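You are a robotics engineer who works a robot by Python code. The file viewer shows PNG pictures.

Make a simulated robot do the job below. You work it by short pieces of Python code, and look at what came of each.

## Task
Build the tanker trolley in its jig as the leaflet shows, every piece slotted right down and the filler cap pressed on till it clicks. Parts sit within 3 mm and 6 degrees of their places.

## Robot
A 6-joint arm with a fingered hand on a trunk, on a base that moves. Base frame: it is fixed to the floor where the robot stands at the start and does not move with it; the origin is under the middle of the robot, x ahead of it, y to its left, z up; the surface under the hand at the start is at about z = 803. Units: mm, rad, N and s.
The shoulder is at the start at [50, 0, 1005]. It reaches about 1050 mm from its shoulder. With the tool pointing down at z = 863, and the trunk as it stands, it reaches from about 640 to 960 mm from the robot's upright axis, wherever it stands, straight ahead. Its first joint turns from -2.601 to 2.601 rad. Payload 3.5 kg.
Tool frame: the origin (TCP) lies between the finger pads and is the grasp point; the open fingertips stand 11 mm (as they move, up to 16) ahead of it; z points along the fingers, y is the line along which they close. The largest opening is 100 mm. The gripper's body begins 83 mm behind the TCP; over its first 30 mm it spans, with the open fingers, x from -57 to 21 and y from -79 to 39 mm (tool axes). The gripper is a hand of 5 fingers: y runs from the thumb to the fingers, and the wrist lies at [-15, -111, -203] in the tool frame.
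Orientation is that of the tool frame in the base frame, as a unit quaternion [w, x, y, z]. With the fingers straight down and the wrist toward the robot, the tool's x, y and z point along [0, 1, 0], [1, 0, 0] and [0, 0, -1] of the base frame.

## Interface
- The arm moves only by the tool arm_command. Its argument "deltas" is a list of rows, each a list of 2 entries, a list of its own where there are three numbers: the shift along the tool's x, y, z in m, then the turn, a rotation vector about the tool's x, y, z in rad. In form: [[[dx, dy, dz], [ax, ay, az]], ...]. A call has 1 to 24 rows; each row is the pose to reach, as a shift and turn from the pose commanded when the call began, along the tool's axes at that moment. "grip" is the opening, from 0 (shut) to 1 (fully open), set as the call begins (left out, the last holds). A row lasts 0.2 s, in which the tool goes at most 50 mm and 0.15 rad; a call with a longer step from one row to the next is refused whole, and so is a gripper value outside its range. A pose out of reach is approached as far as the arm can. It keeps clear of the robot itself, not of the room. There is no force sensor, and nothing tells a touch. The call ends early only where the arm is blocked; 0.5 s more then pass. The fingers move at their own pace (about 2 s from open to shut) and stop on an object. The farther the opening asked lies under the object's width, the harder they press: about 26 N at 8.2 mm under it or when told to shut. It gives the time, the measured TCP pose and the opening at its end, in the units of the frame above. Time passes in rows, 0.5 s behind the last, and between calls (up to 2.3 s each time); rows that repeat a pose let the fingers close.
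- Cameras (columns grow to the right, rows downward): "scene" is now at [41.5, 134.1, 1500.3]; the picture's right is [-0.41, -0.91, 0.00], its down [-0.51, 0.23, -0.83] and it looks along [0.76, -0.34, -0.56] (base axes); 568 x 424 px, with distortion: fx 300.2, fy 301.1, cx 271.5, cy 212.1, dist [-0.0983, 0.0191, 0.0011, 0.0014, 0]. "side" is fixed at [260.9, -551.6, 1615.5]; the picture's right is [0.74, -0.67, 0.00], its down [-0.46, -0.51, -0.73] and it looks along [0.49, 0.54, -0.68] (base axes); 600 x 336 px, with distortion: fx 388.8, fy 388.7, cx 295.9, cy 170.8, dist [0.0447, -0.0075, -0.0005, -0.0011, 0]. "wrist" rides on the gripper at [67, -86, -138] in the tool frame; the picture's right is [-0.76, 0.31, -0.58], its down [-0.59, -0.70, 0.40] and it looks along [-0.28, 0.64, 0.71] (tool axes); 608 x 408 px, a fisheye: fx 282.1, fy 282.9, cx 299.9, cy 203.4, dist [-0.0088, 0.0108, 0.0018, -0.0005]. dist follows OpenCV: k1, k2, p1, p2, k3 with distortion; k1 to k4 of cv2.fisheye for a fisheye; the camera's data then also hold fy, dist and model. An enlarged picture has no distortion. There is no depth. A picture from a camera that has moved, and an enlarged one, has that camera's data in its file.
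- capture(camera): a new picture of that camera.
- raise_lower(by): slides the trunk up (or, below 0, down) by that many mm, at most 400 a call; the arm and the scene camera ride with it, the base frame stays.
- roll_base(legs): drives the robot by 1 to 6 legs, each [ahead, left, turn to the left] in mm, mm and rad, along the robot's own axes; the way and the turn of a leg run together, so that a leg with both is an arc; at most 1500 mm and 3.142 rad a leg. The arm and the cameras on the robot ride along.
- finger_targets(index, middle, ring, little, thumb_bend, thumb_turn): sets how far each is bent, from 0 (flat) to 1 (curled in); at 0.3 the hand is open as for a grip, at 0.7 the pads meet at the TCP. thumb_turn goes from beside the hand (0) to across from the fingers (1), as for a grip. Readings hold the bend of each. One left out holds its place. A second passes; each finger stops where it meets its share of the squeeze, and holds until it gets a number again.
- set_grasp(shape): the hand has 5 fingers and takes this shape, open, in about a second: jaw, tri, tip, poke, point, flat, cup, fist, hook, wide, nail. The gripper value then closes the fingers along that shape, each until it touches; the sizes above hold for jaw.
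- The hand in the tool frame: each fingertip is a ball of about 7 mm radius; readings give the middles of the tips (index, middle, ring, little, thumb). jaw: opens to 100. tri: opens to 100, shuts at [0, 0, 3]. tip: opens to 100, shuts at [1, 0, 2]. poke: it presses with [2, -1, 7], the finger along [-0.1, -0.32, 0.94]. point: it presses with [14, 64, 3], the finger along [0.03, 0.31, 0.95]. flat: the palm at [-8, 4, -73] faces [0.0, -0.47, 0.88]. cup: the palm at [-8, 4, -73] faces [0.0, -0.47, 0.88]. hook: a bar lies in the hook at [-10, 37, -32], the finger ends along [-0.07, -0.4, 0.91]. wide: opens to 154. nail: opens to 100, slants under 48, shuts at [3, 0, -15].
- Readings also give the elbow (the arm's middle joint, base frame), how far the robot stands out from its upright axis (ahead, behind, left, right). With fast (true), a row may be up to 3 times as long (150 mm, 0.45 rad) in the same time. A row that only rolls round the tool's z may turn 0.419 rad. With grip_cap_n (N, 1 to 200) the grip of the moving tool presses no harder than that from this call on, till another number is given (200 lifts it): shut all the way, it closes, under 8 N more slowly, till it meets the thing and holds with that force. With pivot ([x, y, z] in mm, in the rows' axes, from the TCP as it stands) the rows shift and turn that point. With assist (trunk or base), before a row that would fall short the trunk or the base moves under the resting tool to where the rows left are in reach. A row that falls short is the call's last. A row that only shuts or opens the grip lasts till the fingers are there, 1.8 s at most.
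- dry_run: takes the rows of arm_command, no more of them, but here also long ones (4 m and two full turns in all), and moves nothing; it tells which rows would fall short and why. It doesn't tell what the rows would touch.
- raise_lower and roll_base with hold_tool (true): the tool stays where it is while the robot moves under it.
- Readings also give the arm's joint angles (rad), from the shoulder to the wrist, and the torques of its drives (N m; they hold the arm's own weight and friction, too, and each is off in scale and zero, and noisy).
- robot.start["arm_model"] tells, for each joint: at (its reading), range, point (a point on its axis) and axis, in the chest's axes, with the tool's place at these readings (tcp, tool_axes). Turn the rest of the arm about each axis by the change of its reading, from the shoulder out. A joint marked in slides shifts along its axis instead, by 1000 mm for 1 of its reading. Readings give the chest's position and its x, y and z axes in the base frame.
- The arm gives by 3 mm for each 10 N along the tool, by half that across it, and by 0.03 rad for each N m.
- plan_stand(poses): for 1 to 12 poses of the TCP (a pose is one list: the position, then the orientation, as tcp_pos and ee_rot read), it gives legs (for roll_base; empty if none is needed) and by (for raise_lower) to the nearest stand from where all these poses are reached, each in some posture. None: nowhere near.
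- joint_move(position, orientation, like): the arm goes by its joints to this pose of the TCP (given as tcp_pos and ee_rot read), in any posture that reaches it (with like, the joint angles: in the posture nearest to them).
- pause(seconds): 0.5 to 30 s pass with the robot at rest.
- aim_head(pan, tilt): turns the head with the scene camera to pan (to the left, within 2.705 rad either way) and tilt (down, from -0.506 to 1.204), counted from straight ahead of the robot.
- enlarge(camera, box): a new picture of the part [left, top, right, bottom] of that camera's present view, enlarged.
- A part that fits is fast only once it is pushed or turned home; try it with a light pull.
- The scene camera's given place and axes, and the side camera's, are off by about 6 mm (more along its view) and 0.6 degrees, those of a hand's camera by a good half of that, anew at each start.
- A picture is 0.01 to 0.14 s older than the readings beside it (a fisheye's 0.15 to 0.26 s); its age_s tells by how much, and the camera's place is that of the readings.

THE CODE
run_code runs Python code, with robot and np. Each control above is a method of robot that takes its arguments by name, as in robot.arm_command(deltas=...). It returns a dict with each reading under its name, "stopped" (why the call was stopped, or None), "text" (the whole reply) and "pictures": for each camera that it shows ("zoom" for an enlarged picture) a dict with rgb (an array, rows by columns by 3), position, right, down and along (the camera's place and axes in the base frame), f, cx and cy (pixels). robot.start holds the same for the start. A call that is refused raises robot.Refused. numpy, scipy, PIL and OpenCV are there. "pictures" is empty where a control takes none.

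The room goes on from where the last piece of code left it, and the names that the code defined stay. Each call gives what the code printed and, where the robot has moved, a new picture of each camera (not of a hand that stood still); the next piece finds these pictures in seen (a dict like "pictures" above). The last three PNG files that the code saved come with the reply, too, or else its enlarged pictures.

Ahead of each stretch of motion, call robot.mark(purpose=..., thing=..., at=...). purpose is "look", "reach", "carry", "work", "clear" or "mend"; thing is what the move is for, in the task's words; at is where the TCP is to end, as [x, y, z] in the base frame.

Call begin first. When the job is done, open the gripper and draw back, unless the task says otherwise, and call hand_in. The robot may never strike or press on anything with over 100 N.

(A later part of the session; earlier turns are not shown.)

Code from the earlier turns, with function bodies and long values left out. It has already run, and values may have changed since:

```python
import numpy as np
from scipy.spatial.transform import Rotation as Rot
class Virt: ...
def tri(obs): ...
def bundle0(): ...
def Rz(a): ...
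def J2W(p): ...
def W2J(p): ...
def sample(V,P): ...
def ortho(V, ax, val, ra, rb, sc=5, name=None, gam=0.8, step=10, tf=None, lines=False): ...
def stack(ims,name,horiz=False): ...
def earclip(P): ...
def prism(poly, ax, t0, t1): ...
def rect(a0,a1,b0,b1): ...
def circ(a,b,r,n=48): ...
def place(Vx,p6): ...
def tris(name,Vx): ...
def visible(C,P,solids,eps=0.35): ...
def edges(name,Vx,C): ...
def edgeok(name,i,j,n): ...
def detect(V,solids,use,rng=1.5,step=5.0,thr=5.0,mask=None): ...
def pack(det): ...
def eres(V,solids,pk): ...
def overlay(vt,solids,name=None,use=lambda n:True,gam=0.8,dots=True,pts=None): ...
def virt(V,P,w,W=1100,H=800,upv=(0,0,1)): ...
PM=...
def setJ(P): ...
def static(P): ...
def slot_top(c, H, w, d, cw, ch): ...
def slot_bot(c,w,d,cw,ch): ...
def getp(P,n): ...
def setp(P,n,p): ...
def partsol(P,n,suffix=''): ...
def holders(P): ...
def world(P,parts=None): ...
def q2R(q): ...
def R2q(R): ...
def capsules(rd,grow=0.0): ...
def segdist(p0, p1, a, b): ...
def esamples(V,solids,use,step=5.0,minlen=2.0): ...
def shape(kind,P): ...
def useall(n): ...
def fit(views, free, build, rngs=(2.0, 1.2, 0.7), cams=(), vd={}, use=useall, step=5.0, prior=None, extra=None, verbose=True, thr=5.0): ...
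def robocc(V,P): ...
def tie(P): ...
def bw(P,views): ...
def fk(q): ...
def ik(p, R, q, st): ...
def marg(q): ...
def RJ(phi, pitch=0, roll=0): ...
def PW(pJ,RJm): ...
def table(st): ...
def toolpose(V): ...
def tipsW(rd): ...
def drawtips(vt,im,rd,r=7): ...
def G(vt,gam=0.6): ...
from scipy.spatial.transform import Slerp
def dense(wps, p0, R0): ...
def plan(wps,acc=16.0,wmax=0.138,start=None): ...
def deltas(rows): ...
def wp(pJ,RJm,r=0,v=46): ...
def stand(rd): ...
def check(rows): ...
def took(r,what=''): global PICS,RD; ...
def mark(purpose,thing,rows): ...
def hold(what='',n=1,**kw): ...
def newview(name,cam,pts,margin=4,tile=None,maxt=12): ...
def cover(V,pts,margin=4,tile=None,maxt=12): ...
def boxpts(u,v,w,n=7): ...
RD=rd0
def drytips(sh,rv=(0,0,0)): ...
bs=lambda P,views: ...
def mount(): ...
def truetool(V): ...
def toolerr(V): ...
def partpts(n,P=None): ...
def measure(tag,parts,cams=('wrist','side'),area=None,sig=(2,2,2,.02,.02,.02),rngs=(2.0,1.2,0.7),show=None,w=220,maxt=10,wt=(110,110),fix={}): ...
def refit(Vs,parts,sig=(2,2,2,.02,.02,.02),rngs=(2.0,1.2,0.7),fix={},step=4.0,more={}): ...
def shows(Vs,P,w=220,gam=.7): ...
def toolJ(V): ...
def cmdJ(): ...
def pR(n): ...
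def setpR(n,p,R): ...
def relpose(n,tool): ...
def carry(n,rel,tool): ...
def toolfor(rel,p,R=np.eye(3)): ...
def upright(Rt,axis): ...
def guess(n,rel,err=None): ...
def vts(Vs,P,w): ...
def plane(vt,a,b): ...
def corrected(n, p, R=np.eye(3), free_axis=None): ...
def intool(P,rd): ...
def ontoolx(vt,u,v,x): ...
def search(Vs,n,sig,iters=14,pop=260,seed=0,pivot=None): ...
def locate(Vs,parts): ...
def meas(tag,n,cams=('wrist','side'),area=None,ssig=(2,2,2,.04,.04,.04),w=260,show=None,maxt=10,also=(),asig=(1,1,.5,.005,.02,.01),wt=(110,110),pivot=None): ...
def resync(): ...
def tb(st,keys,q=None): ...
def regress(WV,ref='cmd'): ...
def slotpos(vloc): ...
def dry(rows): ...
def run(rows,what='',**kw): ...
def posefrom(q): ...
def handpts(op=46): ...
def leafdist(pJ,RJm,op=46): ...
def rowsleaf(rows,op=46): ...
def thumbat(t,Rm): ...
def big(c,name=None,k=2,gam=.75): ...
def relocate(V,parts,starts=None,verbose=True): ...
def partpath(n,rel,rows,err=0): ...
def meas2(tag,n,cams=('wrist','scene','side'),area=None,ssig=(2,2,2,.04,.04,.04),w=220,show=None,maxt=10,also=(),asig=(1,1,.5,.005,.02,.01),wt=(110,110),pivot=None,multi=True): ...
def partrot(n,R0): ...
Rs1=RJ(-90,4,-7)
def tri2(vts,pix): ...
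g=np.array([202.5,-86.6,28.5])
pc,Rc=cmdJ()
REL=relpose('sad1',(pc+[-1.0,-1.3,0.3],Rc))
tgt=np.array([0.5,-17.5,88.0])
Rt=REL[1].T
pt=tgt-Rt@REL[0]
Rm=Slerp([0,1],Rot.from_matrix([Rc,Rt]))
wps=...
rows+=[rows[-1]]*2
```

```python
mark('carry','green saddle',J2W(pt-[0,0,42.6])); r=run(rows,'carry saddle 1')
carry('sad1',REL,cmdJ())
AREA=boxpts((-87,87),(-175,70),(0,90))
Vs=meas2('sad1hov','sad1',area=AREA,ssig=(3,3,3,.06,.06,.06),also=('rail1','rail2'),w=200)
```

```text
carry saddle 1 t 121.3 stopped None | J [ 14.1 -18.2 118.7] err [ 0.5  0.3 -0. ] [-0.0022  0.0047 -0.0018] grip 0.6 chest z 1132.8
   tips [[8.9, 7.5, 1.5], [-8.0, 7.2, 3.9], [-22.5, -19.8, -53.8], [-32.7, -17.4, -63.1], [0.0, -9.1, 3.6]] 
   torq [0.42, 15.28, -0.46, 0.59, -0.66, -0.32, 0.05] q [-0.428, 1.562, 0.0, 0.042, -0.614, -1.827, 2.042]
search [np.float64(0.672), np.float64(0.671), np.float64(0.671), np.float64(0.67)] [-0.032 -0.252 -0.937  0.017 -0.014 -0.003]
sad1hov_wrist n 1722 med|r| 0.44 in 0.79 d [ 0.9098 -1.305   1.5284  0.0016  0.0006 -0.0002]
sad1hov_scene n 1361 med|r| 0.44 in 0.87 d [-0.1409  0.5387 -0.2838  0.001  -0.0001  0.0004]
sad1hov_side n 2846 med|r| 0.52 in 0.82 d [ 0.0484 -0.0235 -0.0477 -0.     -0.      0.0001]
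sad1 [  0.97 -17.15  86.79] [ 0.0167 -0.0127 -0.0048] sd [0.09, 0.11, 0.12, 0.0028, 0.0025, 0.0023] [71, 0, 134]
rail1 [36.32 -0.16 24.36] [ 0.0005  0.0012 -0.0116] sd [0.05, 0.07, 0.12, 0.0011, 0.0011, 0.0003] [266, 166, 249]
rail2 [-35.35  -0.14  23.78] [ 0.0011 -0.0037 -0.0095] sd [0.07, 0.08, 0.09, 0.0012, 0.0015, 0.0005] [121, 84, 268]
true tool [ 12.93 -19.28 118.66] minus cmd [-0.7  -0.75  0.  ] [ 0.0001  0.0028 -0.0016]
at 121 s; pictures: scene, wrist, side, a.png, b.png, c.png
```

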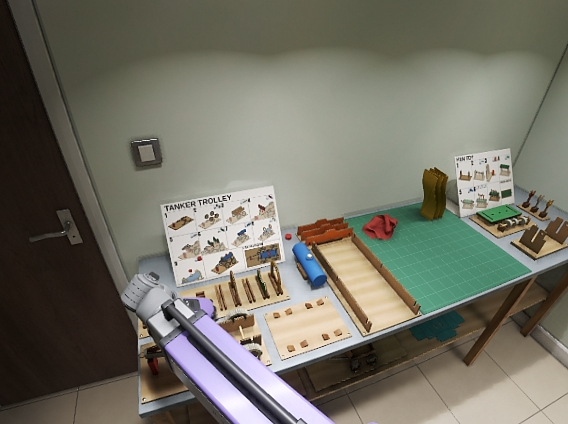

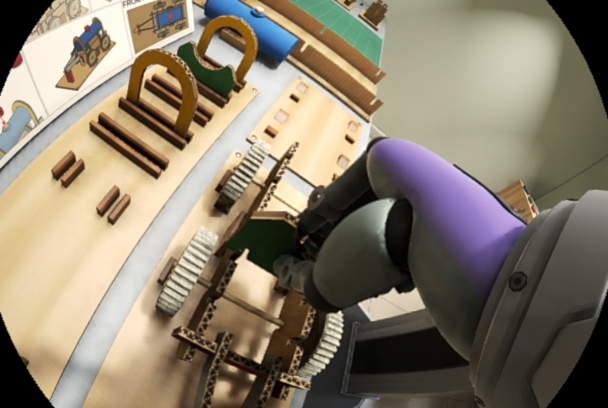

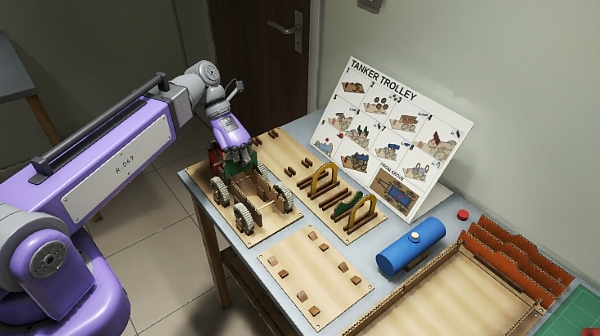

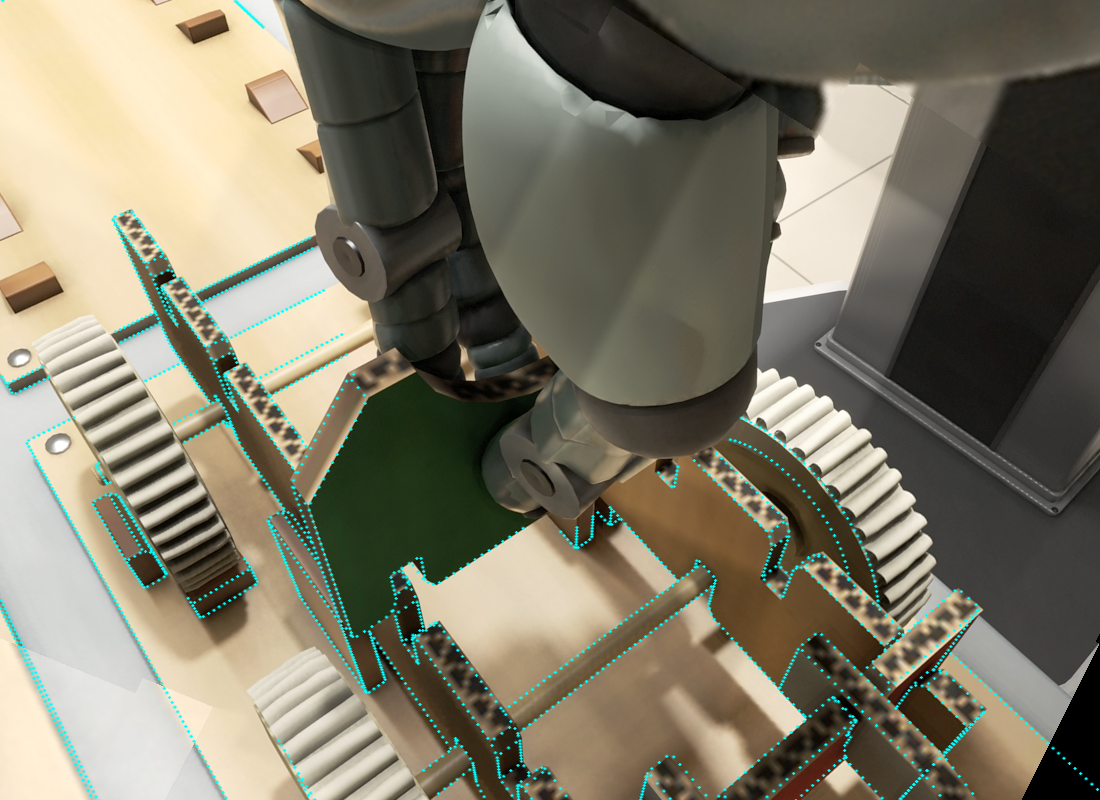

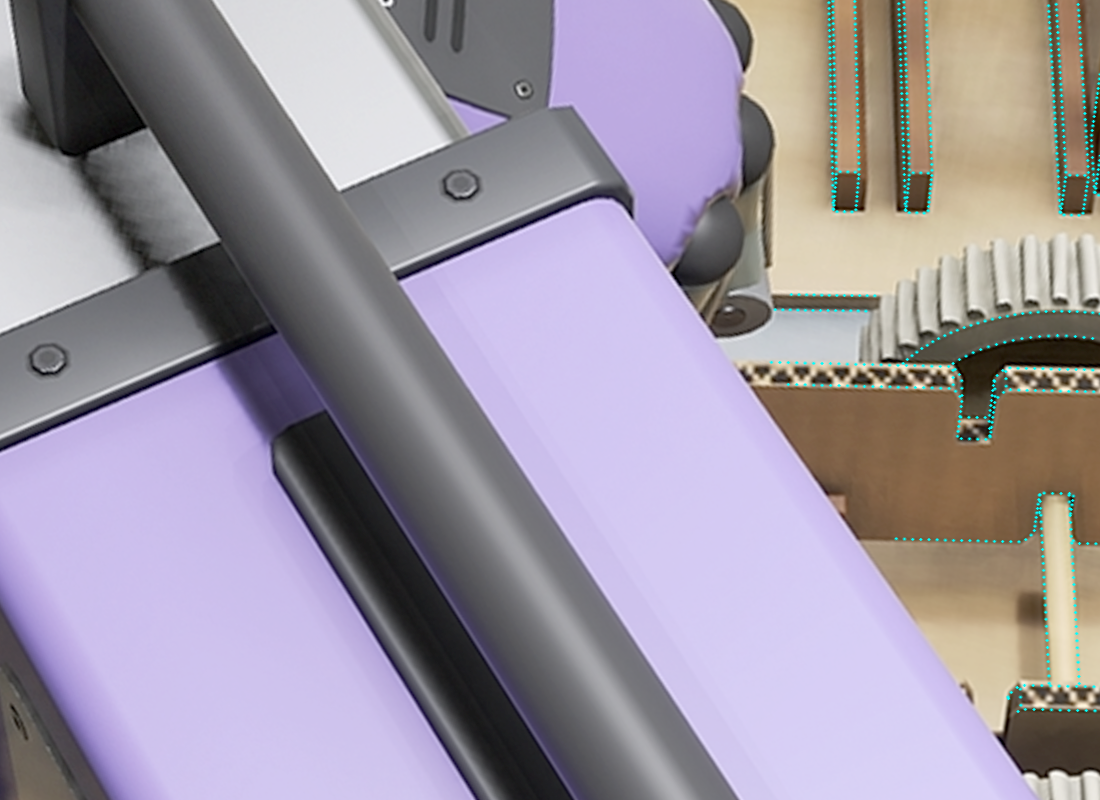

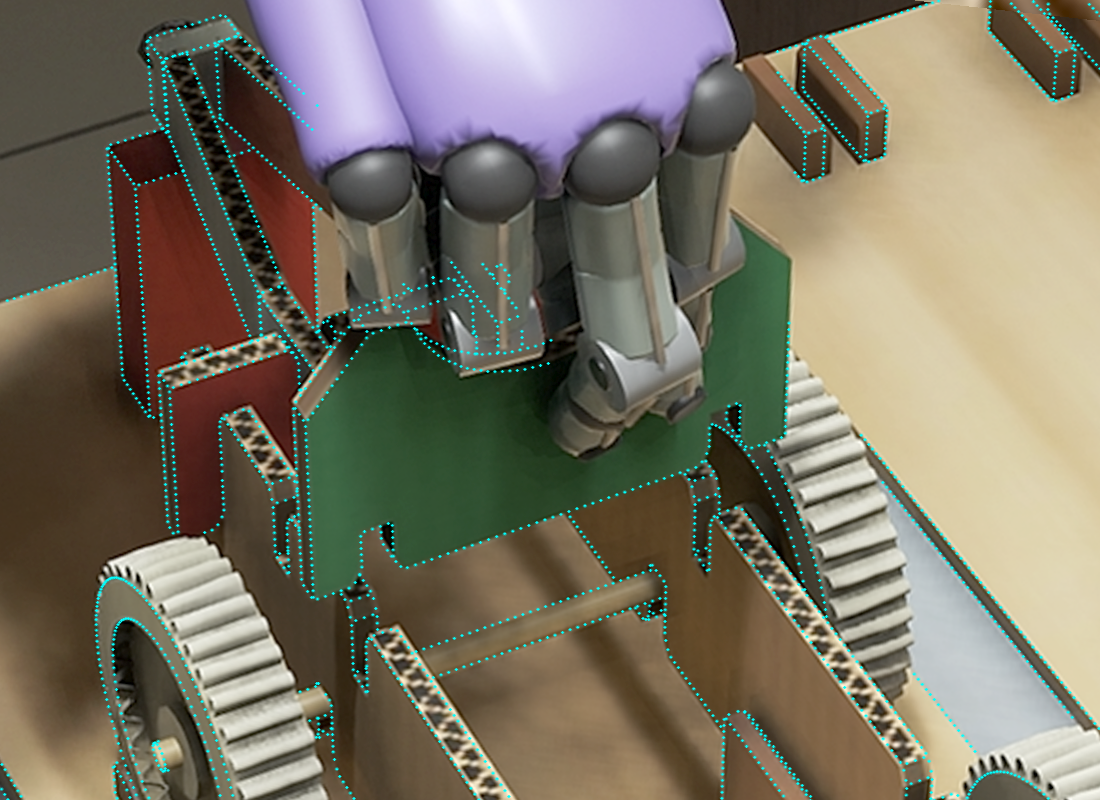

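```python
def slottgt(vloc):
    s=slotpos(vloc); c=s.mean(0); d=s[1]-s[0]; return c,Rz(np.arctan2(d[1],d[0])),s
c,Rt,s=slottgt(-17.786); print(s.round(2))
p1,R1=corrected('sad1',(c[0],c[1],80),Rt); p2=p1-[0,0,14]
REL=relpose('sad1',cmdJ())
rows=plan([wp(p1,R1,0,6),wp(p2,R1,0,6)],acc=6); rows+=[rows[-1]]*2
print(len(rows),check(rows)); r=run(rows,'saddle 1 lower')
carry('sad1',REL,cmdJ())
Vs=meas2('sad1in','sad1',cams=('wrist','side'),area=AREA,ssig=(1.5,1.5,1.5,.03,.03,.03),also=('rail1','rail2'),w=160,multi=False); print(slottgt(-17.786)[2].round(2))
```

```text
[[-35.69 -17.98  69.87]
 [ 36.17 -17.96  70.47]]
rows 7 joint margins [2.145 0.853 0.043 2.235 0.186 0.954]
7 0.043437882371519326
saddle 1 lower t 122.8 stopped None | J [ 12.6 -18.8  96.9] err [-0.7 -0.  -0.9] [ 0.     -0.0043  0.0027] grip 0.6 chest z 1132.9
   tips [[8.9, 7.5, 1.5], [-8.0, 7.2, 3.9], [-22.5, -19.8, -53.8], [-32.7, -17.4, -63.1], [0.8, -8.4, 2.9]] 
   torq [0.44, 15.17, -0.47, -1.04, -0.68, -0.31, 0.07] q [-0.433, 1.517, 0.0, 0.045, -0.625, -1.799, 2.056]
search [np.float64(0.64), np.float64(0.64), np.float64(0.64), np.float64(0.631)] [ 1.098 -0.236 -0.158 -0.01   0.002 -0.014]
sad1in_wrist n 1401 med|r| 0.59 in 0.76 d [ 0.964  -1.5326  1.6538  0.0017  0.0034 -0.0004]
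sad1in_side n 2764 med|r| 0.53 in 0.84 d [ 0.0533 -0.0317 -0.0525 -0.     -0.      0.0001]
sad1 [  1.08 -18.67  65.89] [-0.0069 -0.0008 -0.0094] sd [0.1, 0.12, 0.12, 0.0028, 0.0027, 0.0024] [69, 124]
rail1 [35.94 -0.24 23.75] [-0.0002  0.0133 -0.0077] sd [0.05, 0.09, 0.14, 0.0012, 0.0011, 0.0003] [268, 227]
rail2 [-35.35  -0.18  23.96] [ 0.0022 -0.0049 -0.0095] sd [0.08, 0.09, 0.09, 0.0013, 0.0016, 0.0005] [114, 253]
true tool [ 12.9  -20.28  97.63] minus cmd [-0.4  -1.52 -0.09] [-0.001  -0.0048  0.0024]
[[-35.74 -18.07  70.03]
 [ 36.42 -18.02  69.87]]
at 123 s; pictures: scene, wrist, side, a.png, b.png
```

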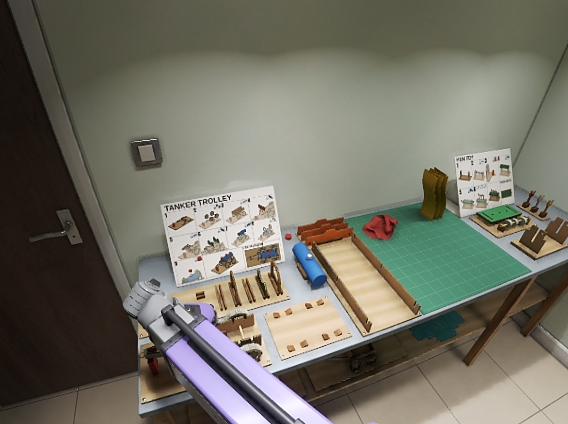

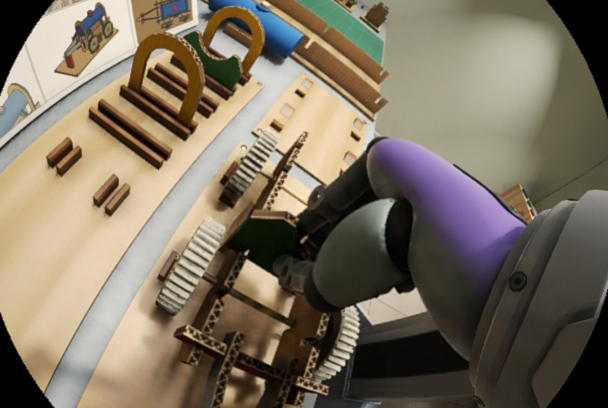

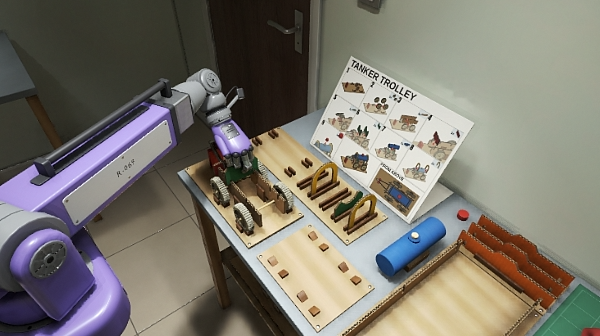

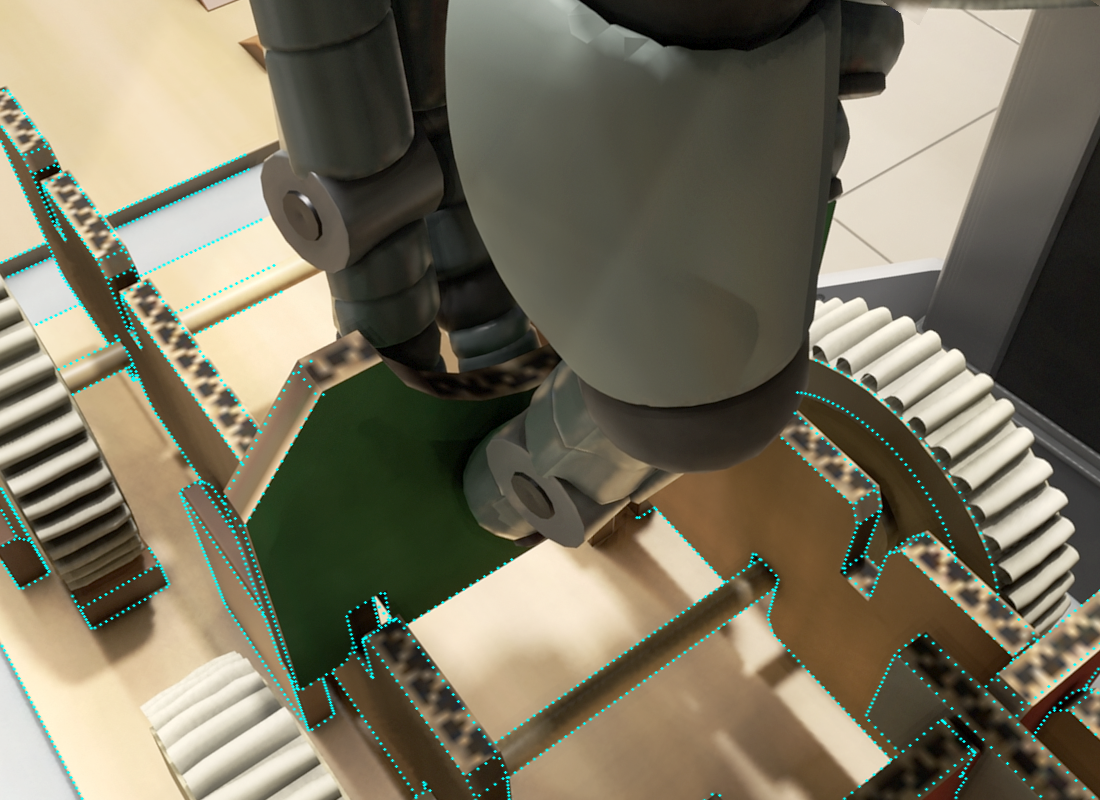

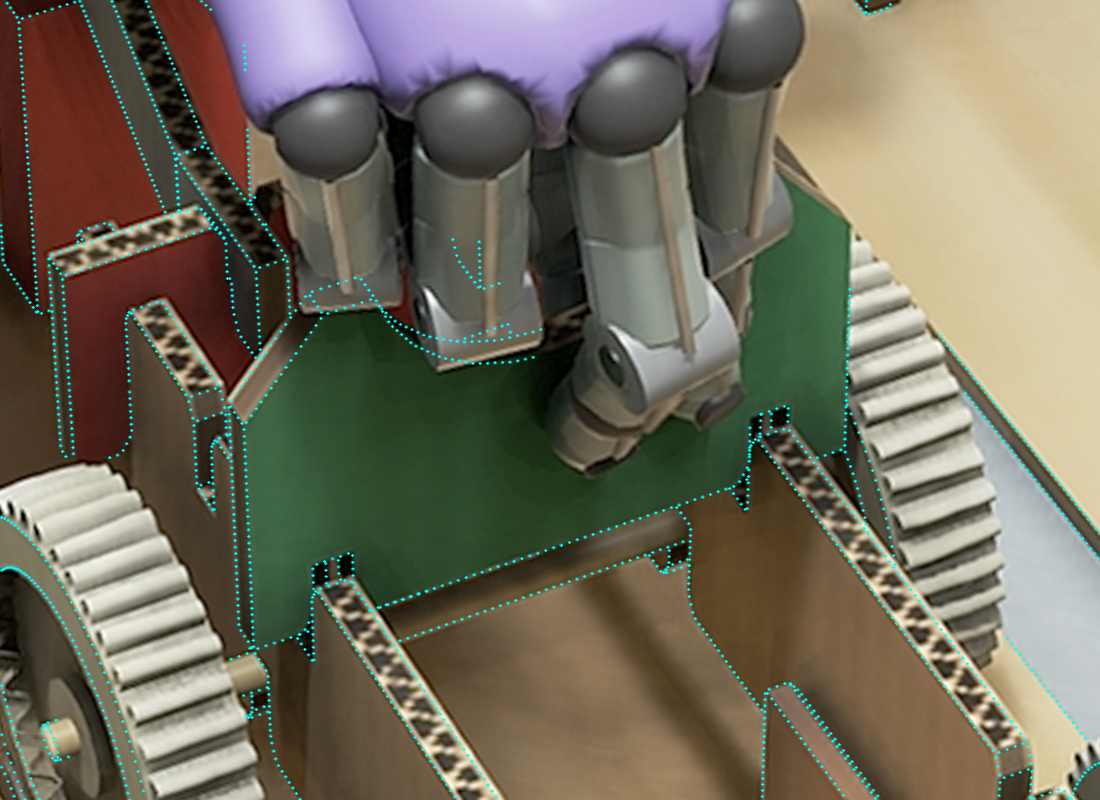

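```python
c,Rt,s=slottgt(-17.786)
p1,R1=corrected('sad1',(c[0],c[1]-0.1,63.5),Rt); p2=p1-[0,0,63.5-44.8]
REL=relpose('sad1',cmdJ())
rows=plan([wp(p1,R1,0,4),wp(p2,R1,0,5)],acc=5); rows+=[rows[-1]]
print(len(rows),check(rows)); r=run(rows,'saddle 1 seat')
carry('sad1',REL,cmdJ())
Vs=meas2('sad1seat','sad1',cams=('wrist','side'),area=AREA,ssig=(1.5,1.5,2,.03,.03,.03),also=('rail1','rail2'),w=160,multi=False); print(slottgt(-17.786)[2].round(2))
```

```text
rows 7 joint margins [2.146 0.816 0.044 2.241 0.212 0.939]
7 0.04401718964396917
saddle 1 seat t 124.3 stopped None | J [ 11.3 -17.9  77.3] err [-1.3  0.5  0.6] [-0.0013  0.0013  0.0009] grip 0.6 chest z 1132.9
   tips [[8.9, 7.5, 1.5], [-8.0, 7.2, 3.9], [-22.5, -19.8, -53.8], [-32.7, -17.4, -63.1], [0.8, -8.4, 2.9]] 
   torq [0.56, 14.93, -0.4, -1.87, -0.59, -0.31, 0.02] q [-0.431, 1.48, 0.0, 0.045, -0.611, -1.765, 2.068]
search [np.float64(0.597), np.float64(0.593), np.float64(0.59), np.float64(0.588)] [-0.142  0.246  1.136  0.009 -0.002 -0.008]
sad1seat_wrist n 1369 med|r| 0.42 in 0.77 d [ 1.6962 -2.2173 -0.4654  0.0006 -0.0005  0.0002]
sad1seat_side n 2611 med|r| 0.52 in 0.81 d [ 0.0432 -0.0233 -0.0245  0.     -0.      0.0001]
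sad1 [  0.41 -17.65  45.87] [ 0.0032 -0.0035 -0.013 ] sd [0.13, 0.13, 0.14, 0.0031, 0.0032, 0.0028] [56, 100]
rail1 [36.48 -0.02 24.4 ] [-0.0002 -0.0207 -0.007 ] sd [0.06, 0.1, 0.16, 0.0013, 0.0011, 0.0004] [266, 181]
rail2 [-35.11   0.36  24.17] [ 0.0001 -0.0161 -0.0069] sd [0.09, 0.1, 0.1, 0.0013, 0.0019, 0.0006] [102, 230]
true tool [ 11.54 -19.29  78.76] minus cmd [-1.04 -0.97  2.14] [0.0009 0.0015 0.0009]
[[-35.98 -17.43  70.28]
 [ 35.41 -17.8   70.51]]
at 124 s; pictures: scene, wrist, side, a.png, b.png
```

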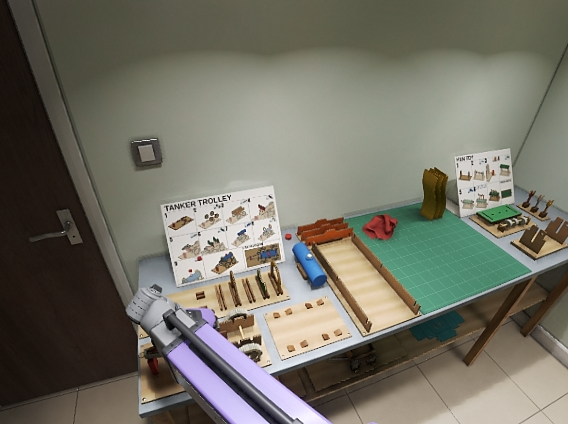

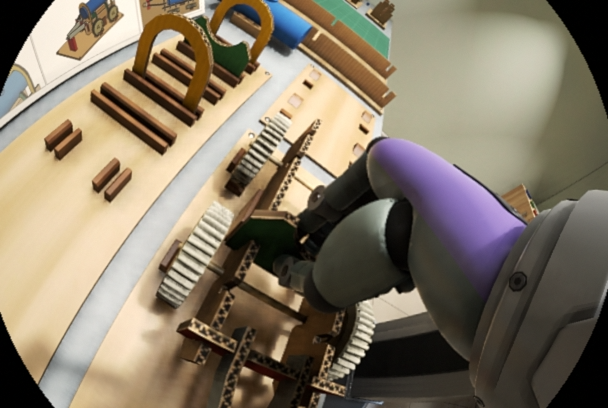

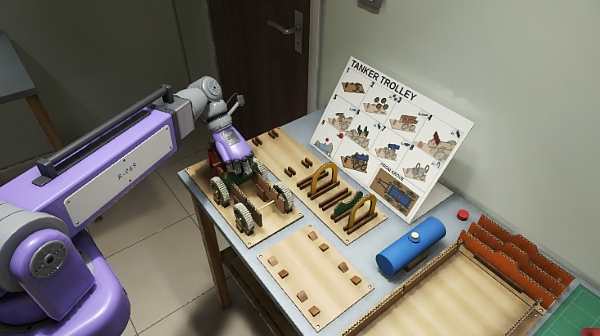

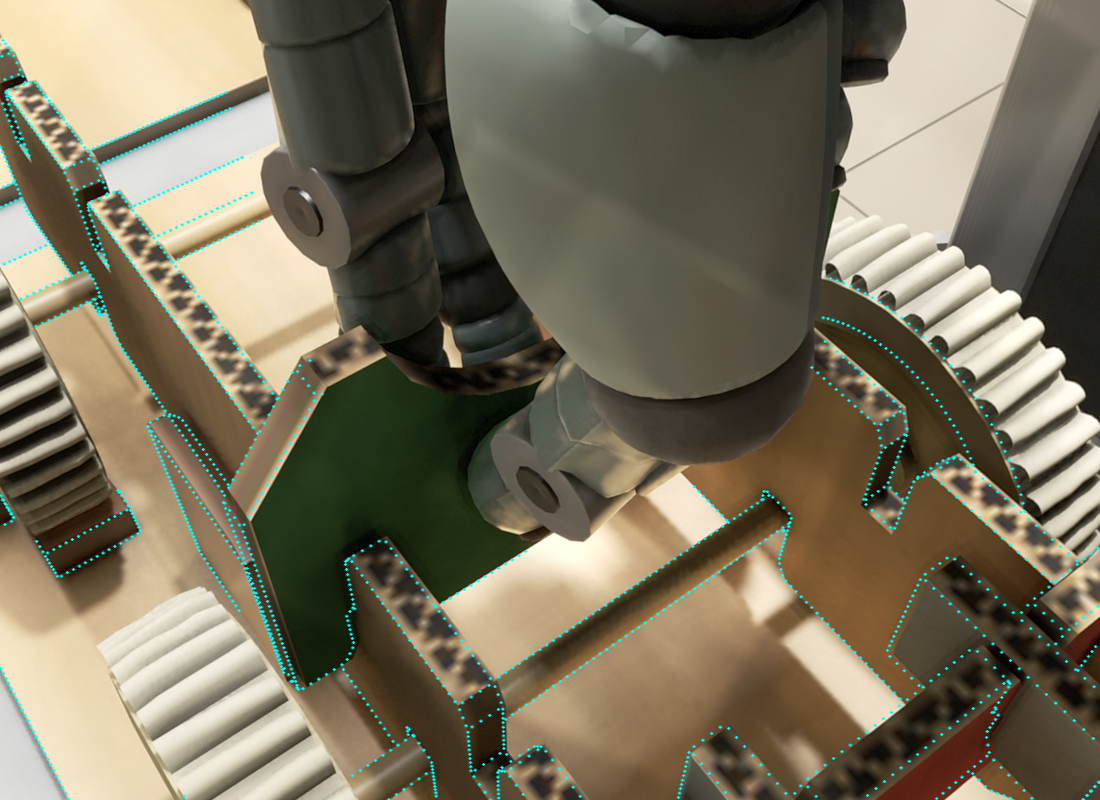

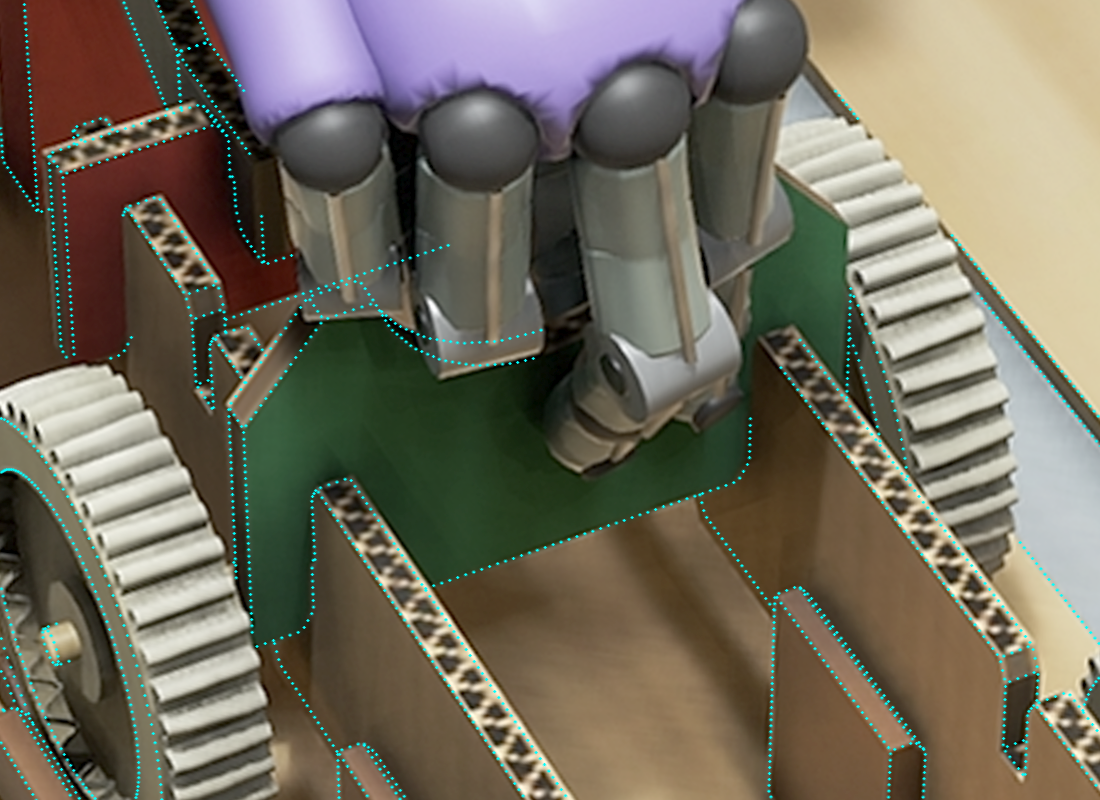

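```python
pc,Rc=cmdJ(); Rs2=RJ(-90,0,-7); Rm=Slerp([0,1],Rot.from_matrix([Rc,Rs2]))
mark('clear','green saddle',J2W(pc+[0,0,55]))
r=hold('release',1,grip=0.19)
hov=np.array([202,-233,85])
wps=[wp(pc+[0,0,58],Rc,14,22),wp((120,-160,145),Rm(0.6).as_matrix(),40,46),wp(hov+[-6,4,45],Rs2,25,35),wp(hov,Rs2,0,20)]
rows=plan(wps,acc=12); rows+=[rows[-1]]
print(len(rows),check(rows),[W2J(p).round(0).tolist() for p,R in rows])
big('wrist')
```

```text
release t 126.1 stopped None | J [ 11.3 -17.9  77.3] err [-1.3  0.5  0.6] [-0.0014  0.0033  0.0009] grip 17.9 chest z 1132.9
   tips [[8.8, 16.4, 3.7], [-8.7, 17.2, 4.1], [-24.2, -16.3, -41.1], [-33.4, -16.6, -49.6], [0.3, -17.0, 2.5]] 
   torq [0.16, 14.7, -0.65, -1.92, -0.62, -0.36, 0.07] q [-0.431, 1.48, 0.0, 0.045, -0.611, -1.765, 2.068]
rows 15 joint margins [2.146 0.814 0.043 2.096 0.168 0.945]
15 0.04310271388101784 [[13.0, -18.0, 82.0], [13.0, -18.0, 98.0], [13.0, -18.0, 119.0], [21.0, -30.0, 135.0], [43.0, -59.0, 138.0], [69.0, -93.0, 140.0], [96.0, -128.0, 143.0], [122.0, -159.0, 143.0], [147.0, -184.0, 140.0], [171.0, -206.0, 135.0], [192.0, -225.0, 125.0], [199.0, -231.0, 106.0], [201.0, -233.0, 90.0], [202.0, -233.0, 85.0], [202.0, -233.0, 85.0]]
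at 126 s; pictures: scene, wrist, side, wrist.png
```

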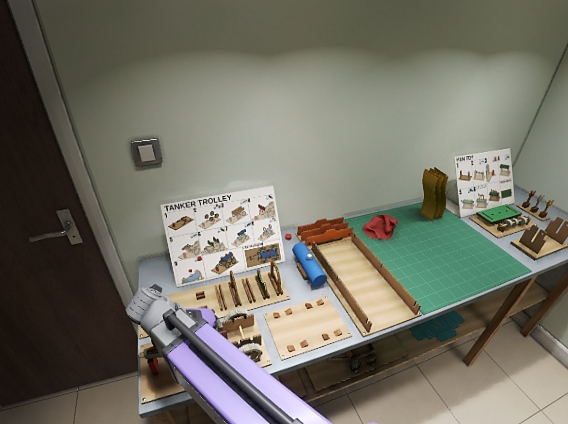

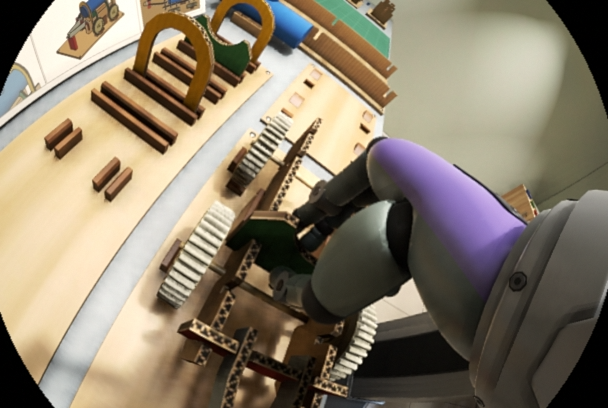

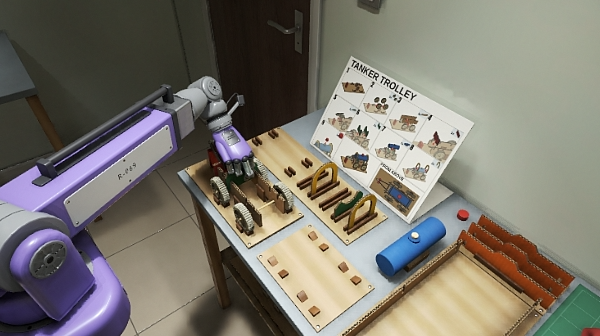

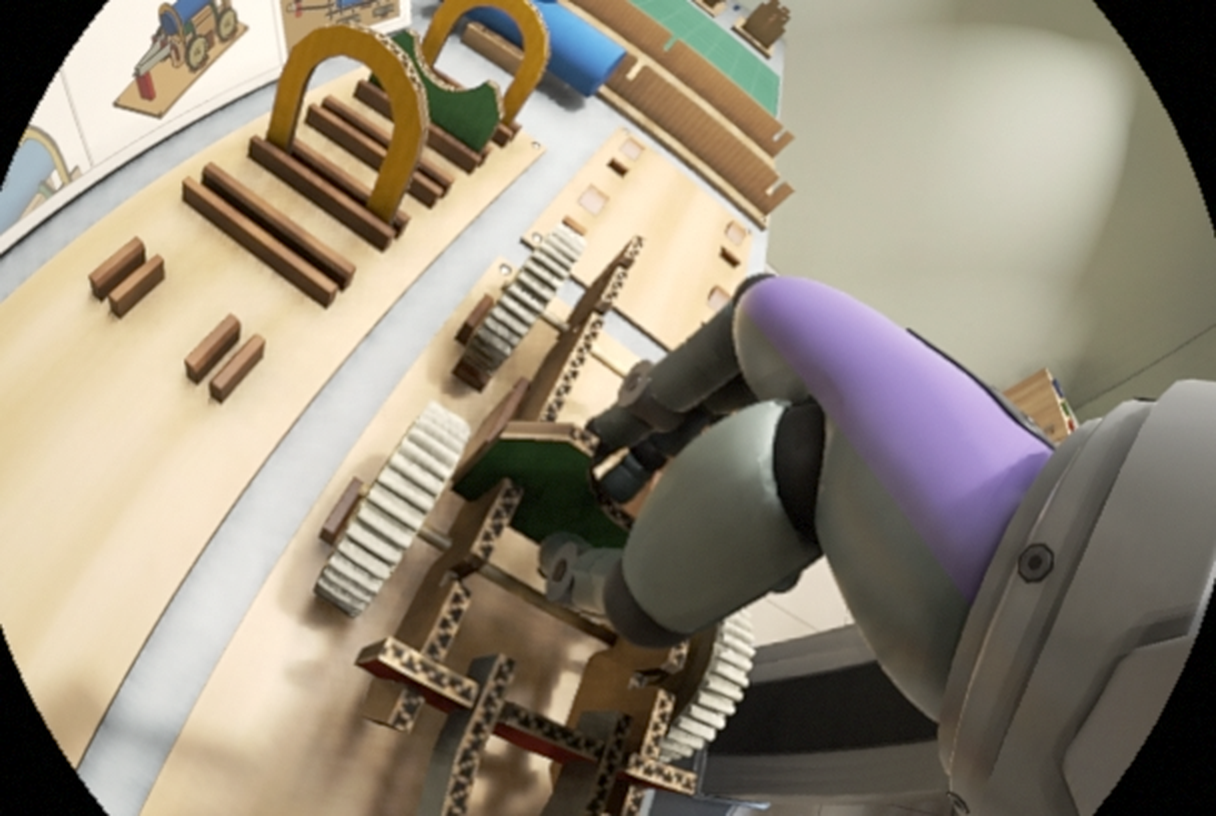

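```python
mark('reach','green saddle',J2W(np.array([201,-235.5,28.5]))); r=run(rows,'to saddle 2')
V2=meas2('sad1check','sad1',cams=('scene','side'),area=AREA,ssig=None,also=('rail1','rail2','cross','draw'),w=160)
Vs=meas2('sad2hover','sad2',area=boxpts((110,265),(-330,-130),(0,100)),ssig=(1,1,.5,.02,.005,.01),also=('hoop2',),w=260,show=J2W(np.array([189,-255,70.])))
```

```text
to saddle 2 t 129.2 stopped None | J [ 201.2 -232.9   84.1] err [-0.8  0.1 -0.9] [ 0.002  -0.0009 -0.0015] grip 17.9 chest z 1134.8
   tips [[8.8, 16.4, 3.7], [-8.7, 17.2, 4.1], [-24.2, -16.3, -41.1], [-32.4, -15.7, -48.9], [0.3, -17.0, 2.5]] 
   torq [-0.14, 18.89, -0.59, -1.86, -0.85, -0.05, 0.09] q [-0.01, 1.494, 0.0, 0.18, -0.763, -1.578, 1.689]
sad1check_scene n 2305 med|r| 0.45 in 0.88 d [ 0.4014  0.7271 -0.2778  0.0008  0.0003 -0.0001]
sad1check_side n 2095 med|r| 0.52 in 0.86 d [ 0.006  -0.0097 -0.0338 -0.     -0.0001 -0.0001]
sad1 [ -0.01 -17.48  45.5 ] [-0.0054  0.0031  0.002 ] sd [0.13, 0.11, 0.13, 0.0026, 0.0031, 0.0017] [127, 112]
rail1 [35.14 -0.12 24.35] [-0.002   0.0087 -0.005 ] sd [0.16, 0.13, 0.24, 0.0017, 0.0019, 0.0011] [175, 211]
rail2 [-36.03   0.47  24.09] [ 0.0024 -0.0013 -0.0039] sd [0.16, 0.12, 0.27, 0.002, 0.0021, 0.001] [171, 189]
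cross [ 0.86 49.28 45.48] [ 0.0018 -0.0034 -0.0042] sd [0.52, 0.13, 0.47, 0.0032, 0.0096, 0.0019] [115, 0]
draw [ 0.44 49.19 64.64] [ 0.0133 -0.0066 -1.5756] sd [0.31, 0.12, 0.44, 0.0037, 0.0053, 0.0031] [297, 0]
search [np.float64(0.649), np.float64(0.649), np.float64(0.648), np.float64(0.648)] [-0.599 -0.084 -0.085  0.011  0.001  0.008]
sad2hover_wrist n 1204 med|r| 0.52 in 0.8 d [ 2.8487 -1.0818 -3.1201  0.0004  0.0003  0.0001]
sad2hover_scene n 749 med|r| 0.33 in 0.94 d [ 0.2405  0.8163 -1.3889  0.0006  0.      0.0001]
sad2hover_side n 2115 med|r| 0.38 in 0.88 d [-0.0233 -0.0137  0.0339  0.     -0.      0.0001]
sad2 [ 188.29 -237.52   -2.45] [0.0122 0.0017 0.0051] sd [0.11, 0.19, 0.11, 0.0039, 0.0023, 0.0019] [88, 0, 106]
hoop2 [ 188.23 -287.71   -2.91] [-0.0031  0.004   0.0006] sd [0.1, 0.09, 0.09, 0.0012, 0.0023, 0.0011] [97, 213, 224]
true tool [ 199.49 -231.89   90.26] minus cmd [-2.51  1.11  5.26] [0.0018 0.0004 0.0006]
at 129 s; pictures: scene, wrist, side, a.png, b.png, c.png
```

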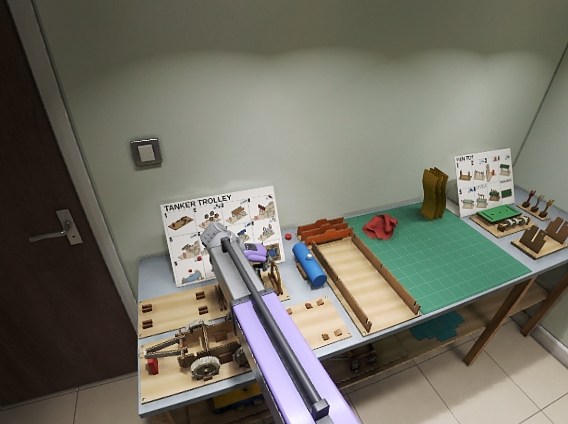

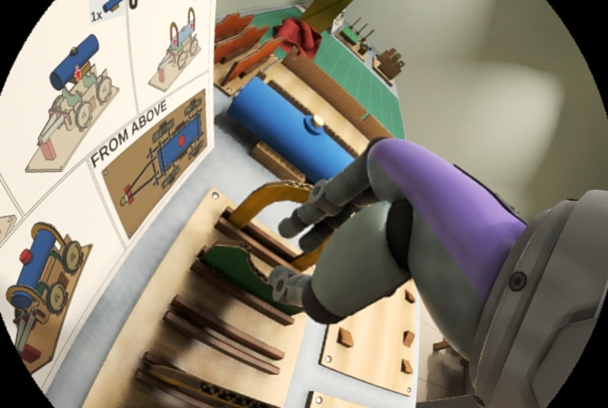

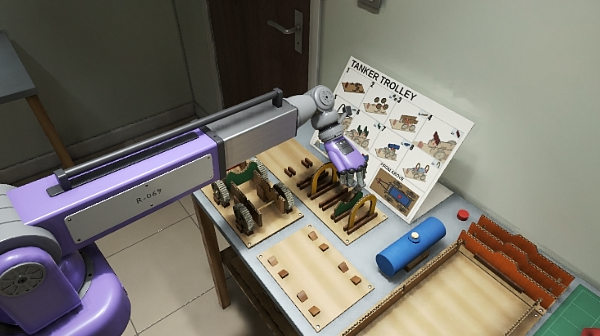

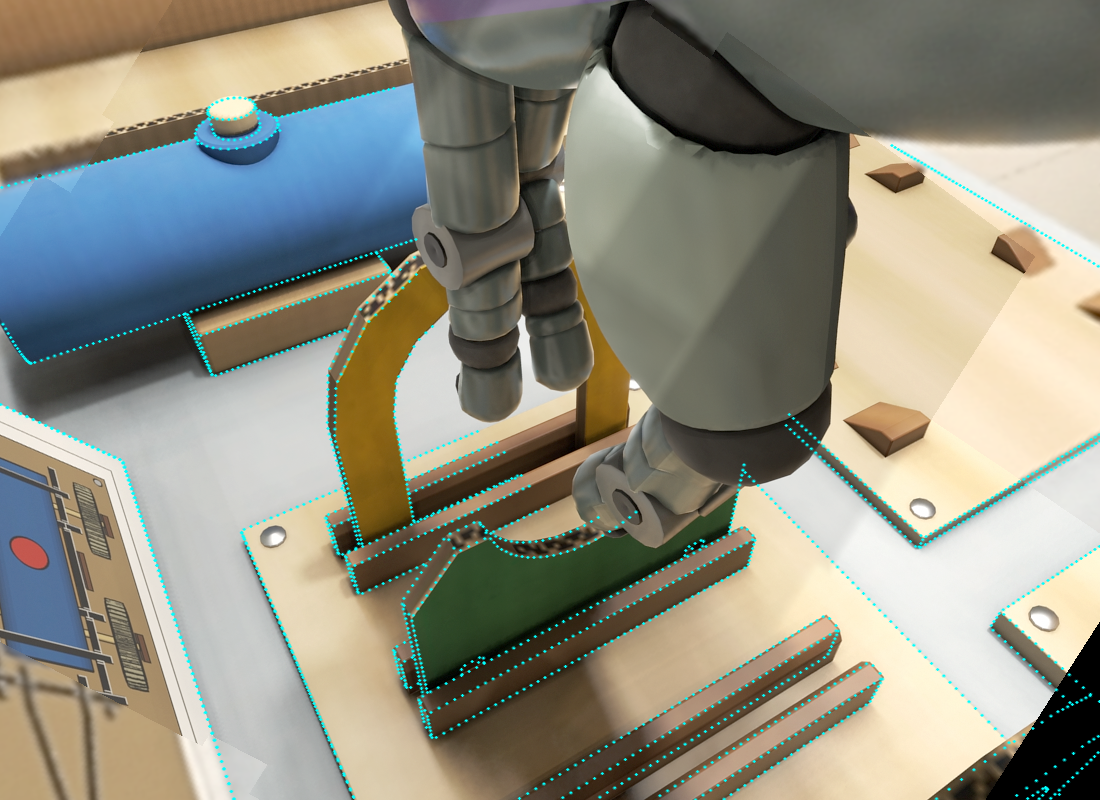

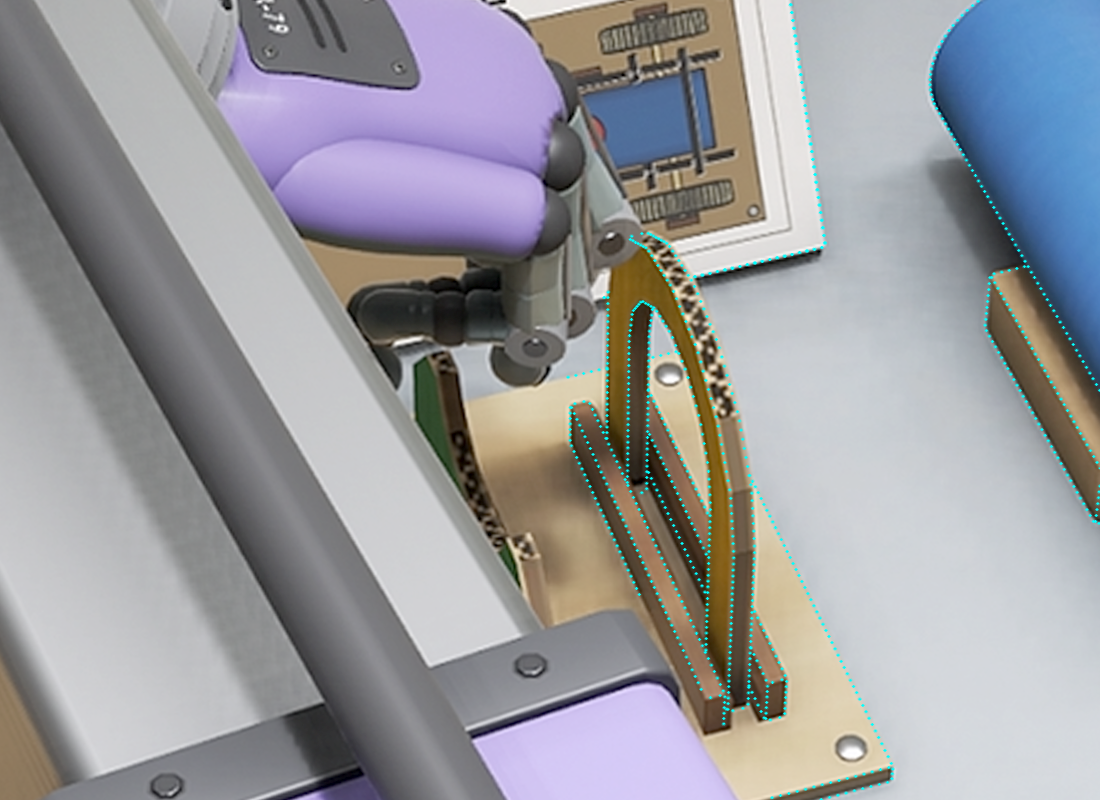

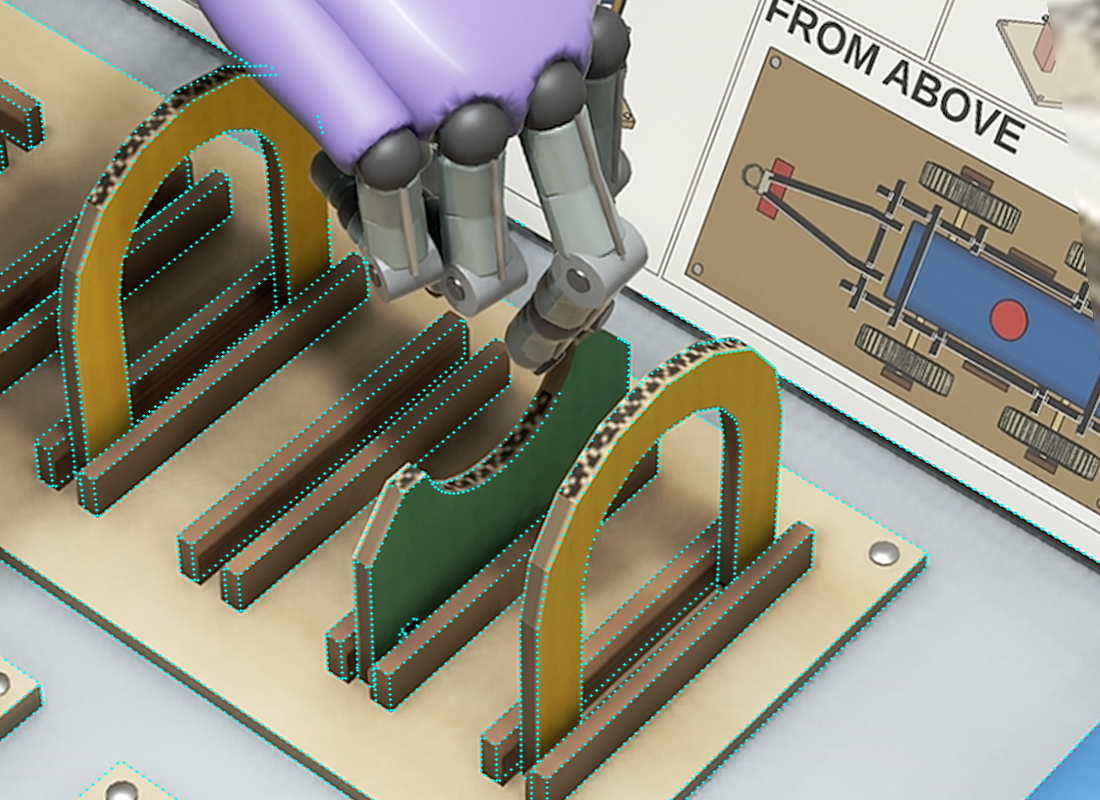

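```python
g=np.array([201.3,-235.6,28.5])
rows=plan([wp((201.8,-233.6,62),Rs2,10,14),wp(g,Rs2,0,14)],acc=7)
mark('reach','green saddle',rows); r=run(rows,'down to saddle 2')
r=hold('close',1,grip=0.0,grip_cap_n=12)
setp(PM,'sad2',np.r_[188.3,-238.6,-2,-0.09,0,0]) if False else setpR('sad2',np.array([188.3,-238.6,-2.]),Rot.from_rotvec([-0.09,0,0]).as_matrix())
Vs=meas2('sad2grip','sad2',cams=('wrist','side'),area=boxpts((110,265),(-330,-130),(0,100)),ssig=(1,2,1,.06,.02,.05),also=('hoop2',),w=200,show=J2W(np.array([189,-255,50.])),multi=False)
```

```text
down to saddle 2 t 130.7 stopped None | J [ 202.3 -236.5   28.3] err [ 1.  -0.9 -0.2] [ 0.002  -0.0009 -0.0015] grip 17.9 chest z 1134.9
   tips [[8.8, 16.4, 3.7], [-8.7, 17.2, 4.1], [-24.2, -16.3, -41.1], [-32.4, -15.7, -48.9], [0.3, -17.0, 2.5]] 
   torq [0.64, 18.6, -0.47, -3.89, -0.76, -0.1, 0.08] q [-0.005, 1.41, 0.0, 0.187, -0.764, -1.513, 1.745]
close t 132.1 stopped None | J [ 201.3 -237.3   29.4] err [-0.  -1.7  0.9] [ 0.002  -0.0009 -0.0015] grip 1.2 chest z 1134.8
   tips [[7.5, 7.0, 1.8], [-9.4, 6.2, 4.8], [-23.1, -16.9, -44.9], [-32.7, -16.7, -51.3], [-0.7, -8.9, 1.8]] 
   torq [-1.52, 18.21, -0.61, -3.56, -0.17, -0.06, 0.03] q [-0.005, 1.41, 0.0, 0.187, -0.764, -1.511, 1.744]
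search [np.float64(0.65), np.float64(0.65), np.float64(0.649), np.float64(0.648)] [-0.236  0.101  0.275 -0.021  0.009  0.003]
sad2grip_wrist n 1123 med|r| 0.49 in 0.83 d [ 0.9212  0.7663 -0.3143 -0.0006  0.0017 -0.0002]
sad2grip_side n 1794 med|r| 0.39 in 0.88 d [-0.0063 -0.0176  0.0327  0.     -0.      0.0002]
sad2 [ 188.13 -239.17   -1.52] [-0.1156  0.0049  0.0079] sd [0.19, 0.35, 0.17, 0.0063, 0.0041, 0.0026] [42, 81]
hoop2 [ 188.28 -287.84   -2.47] [-0.0015 -0.0015  0.0004] sd [0.12, 0.14, 0.12, 0.0018, 0.0027, 0.0014] [90, 225]
true tool [ 200.68 -235.25   28.78] minus cmd [-0.62  0.35  0.28] [ 0.0017 -0.0023  0.0009]
at 132 s; pictures: scene, wrist, side, a.png, b.png
```

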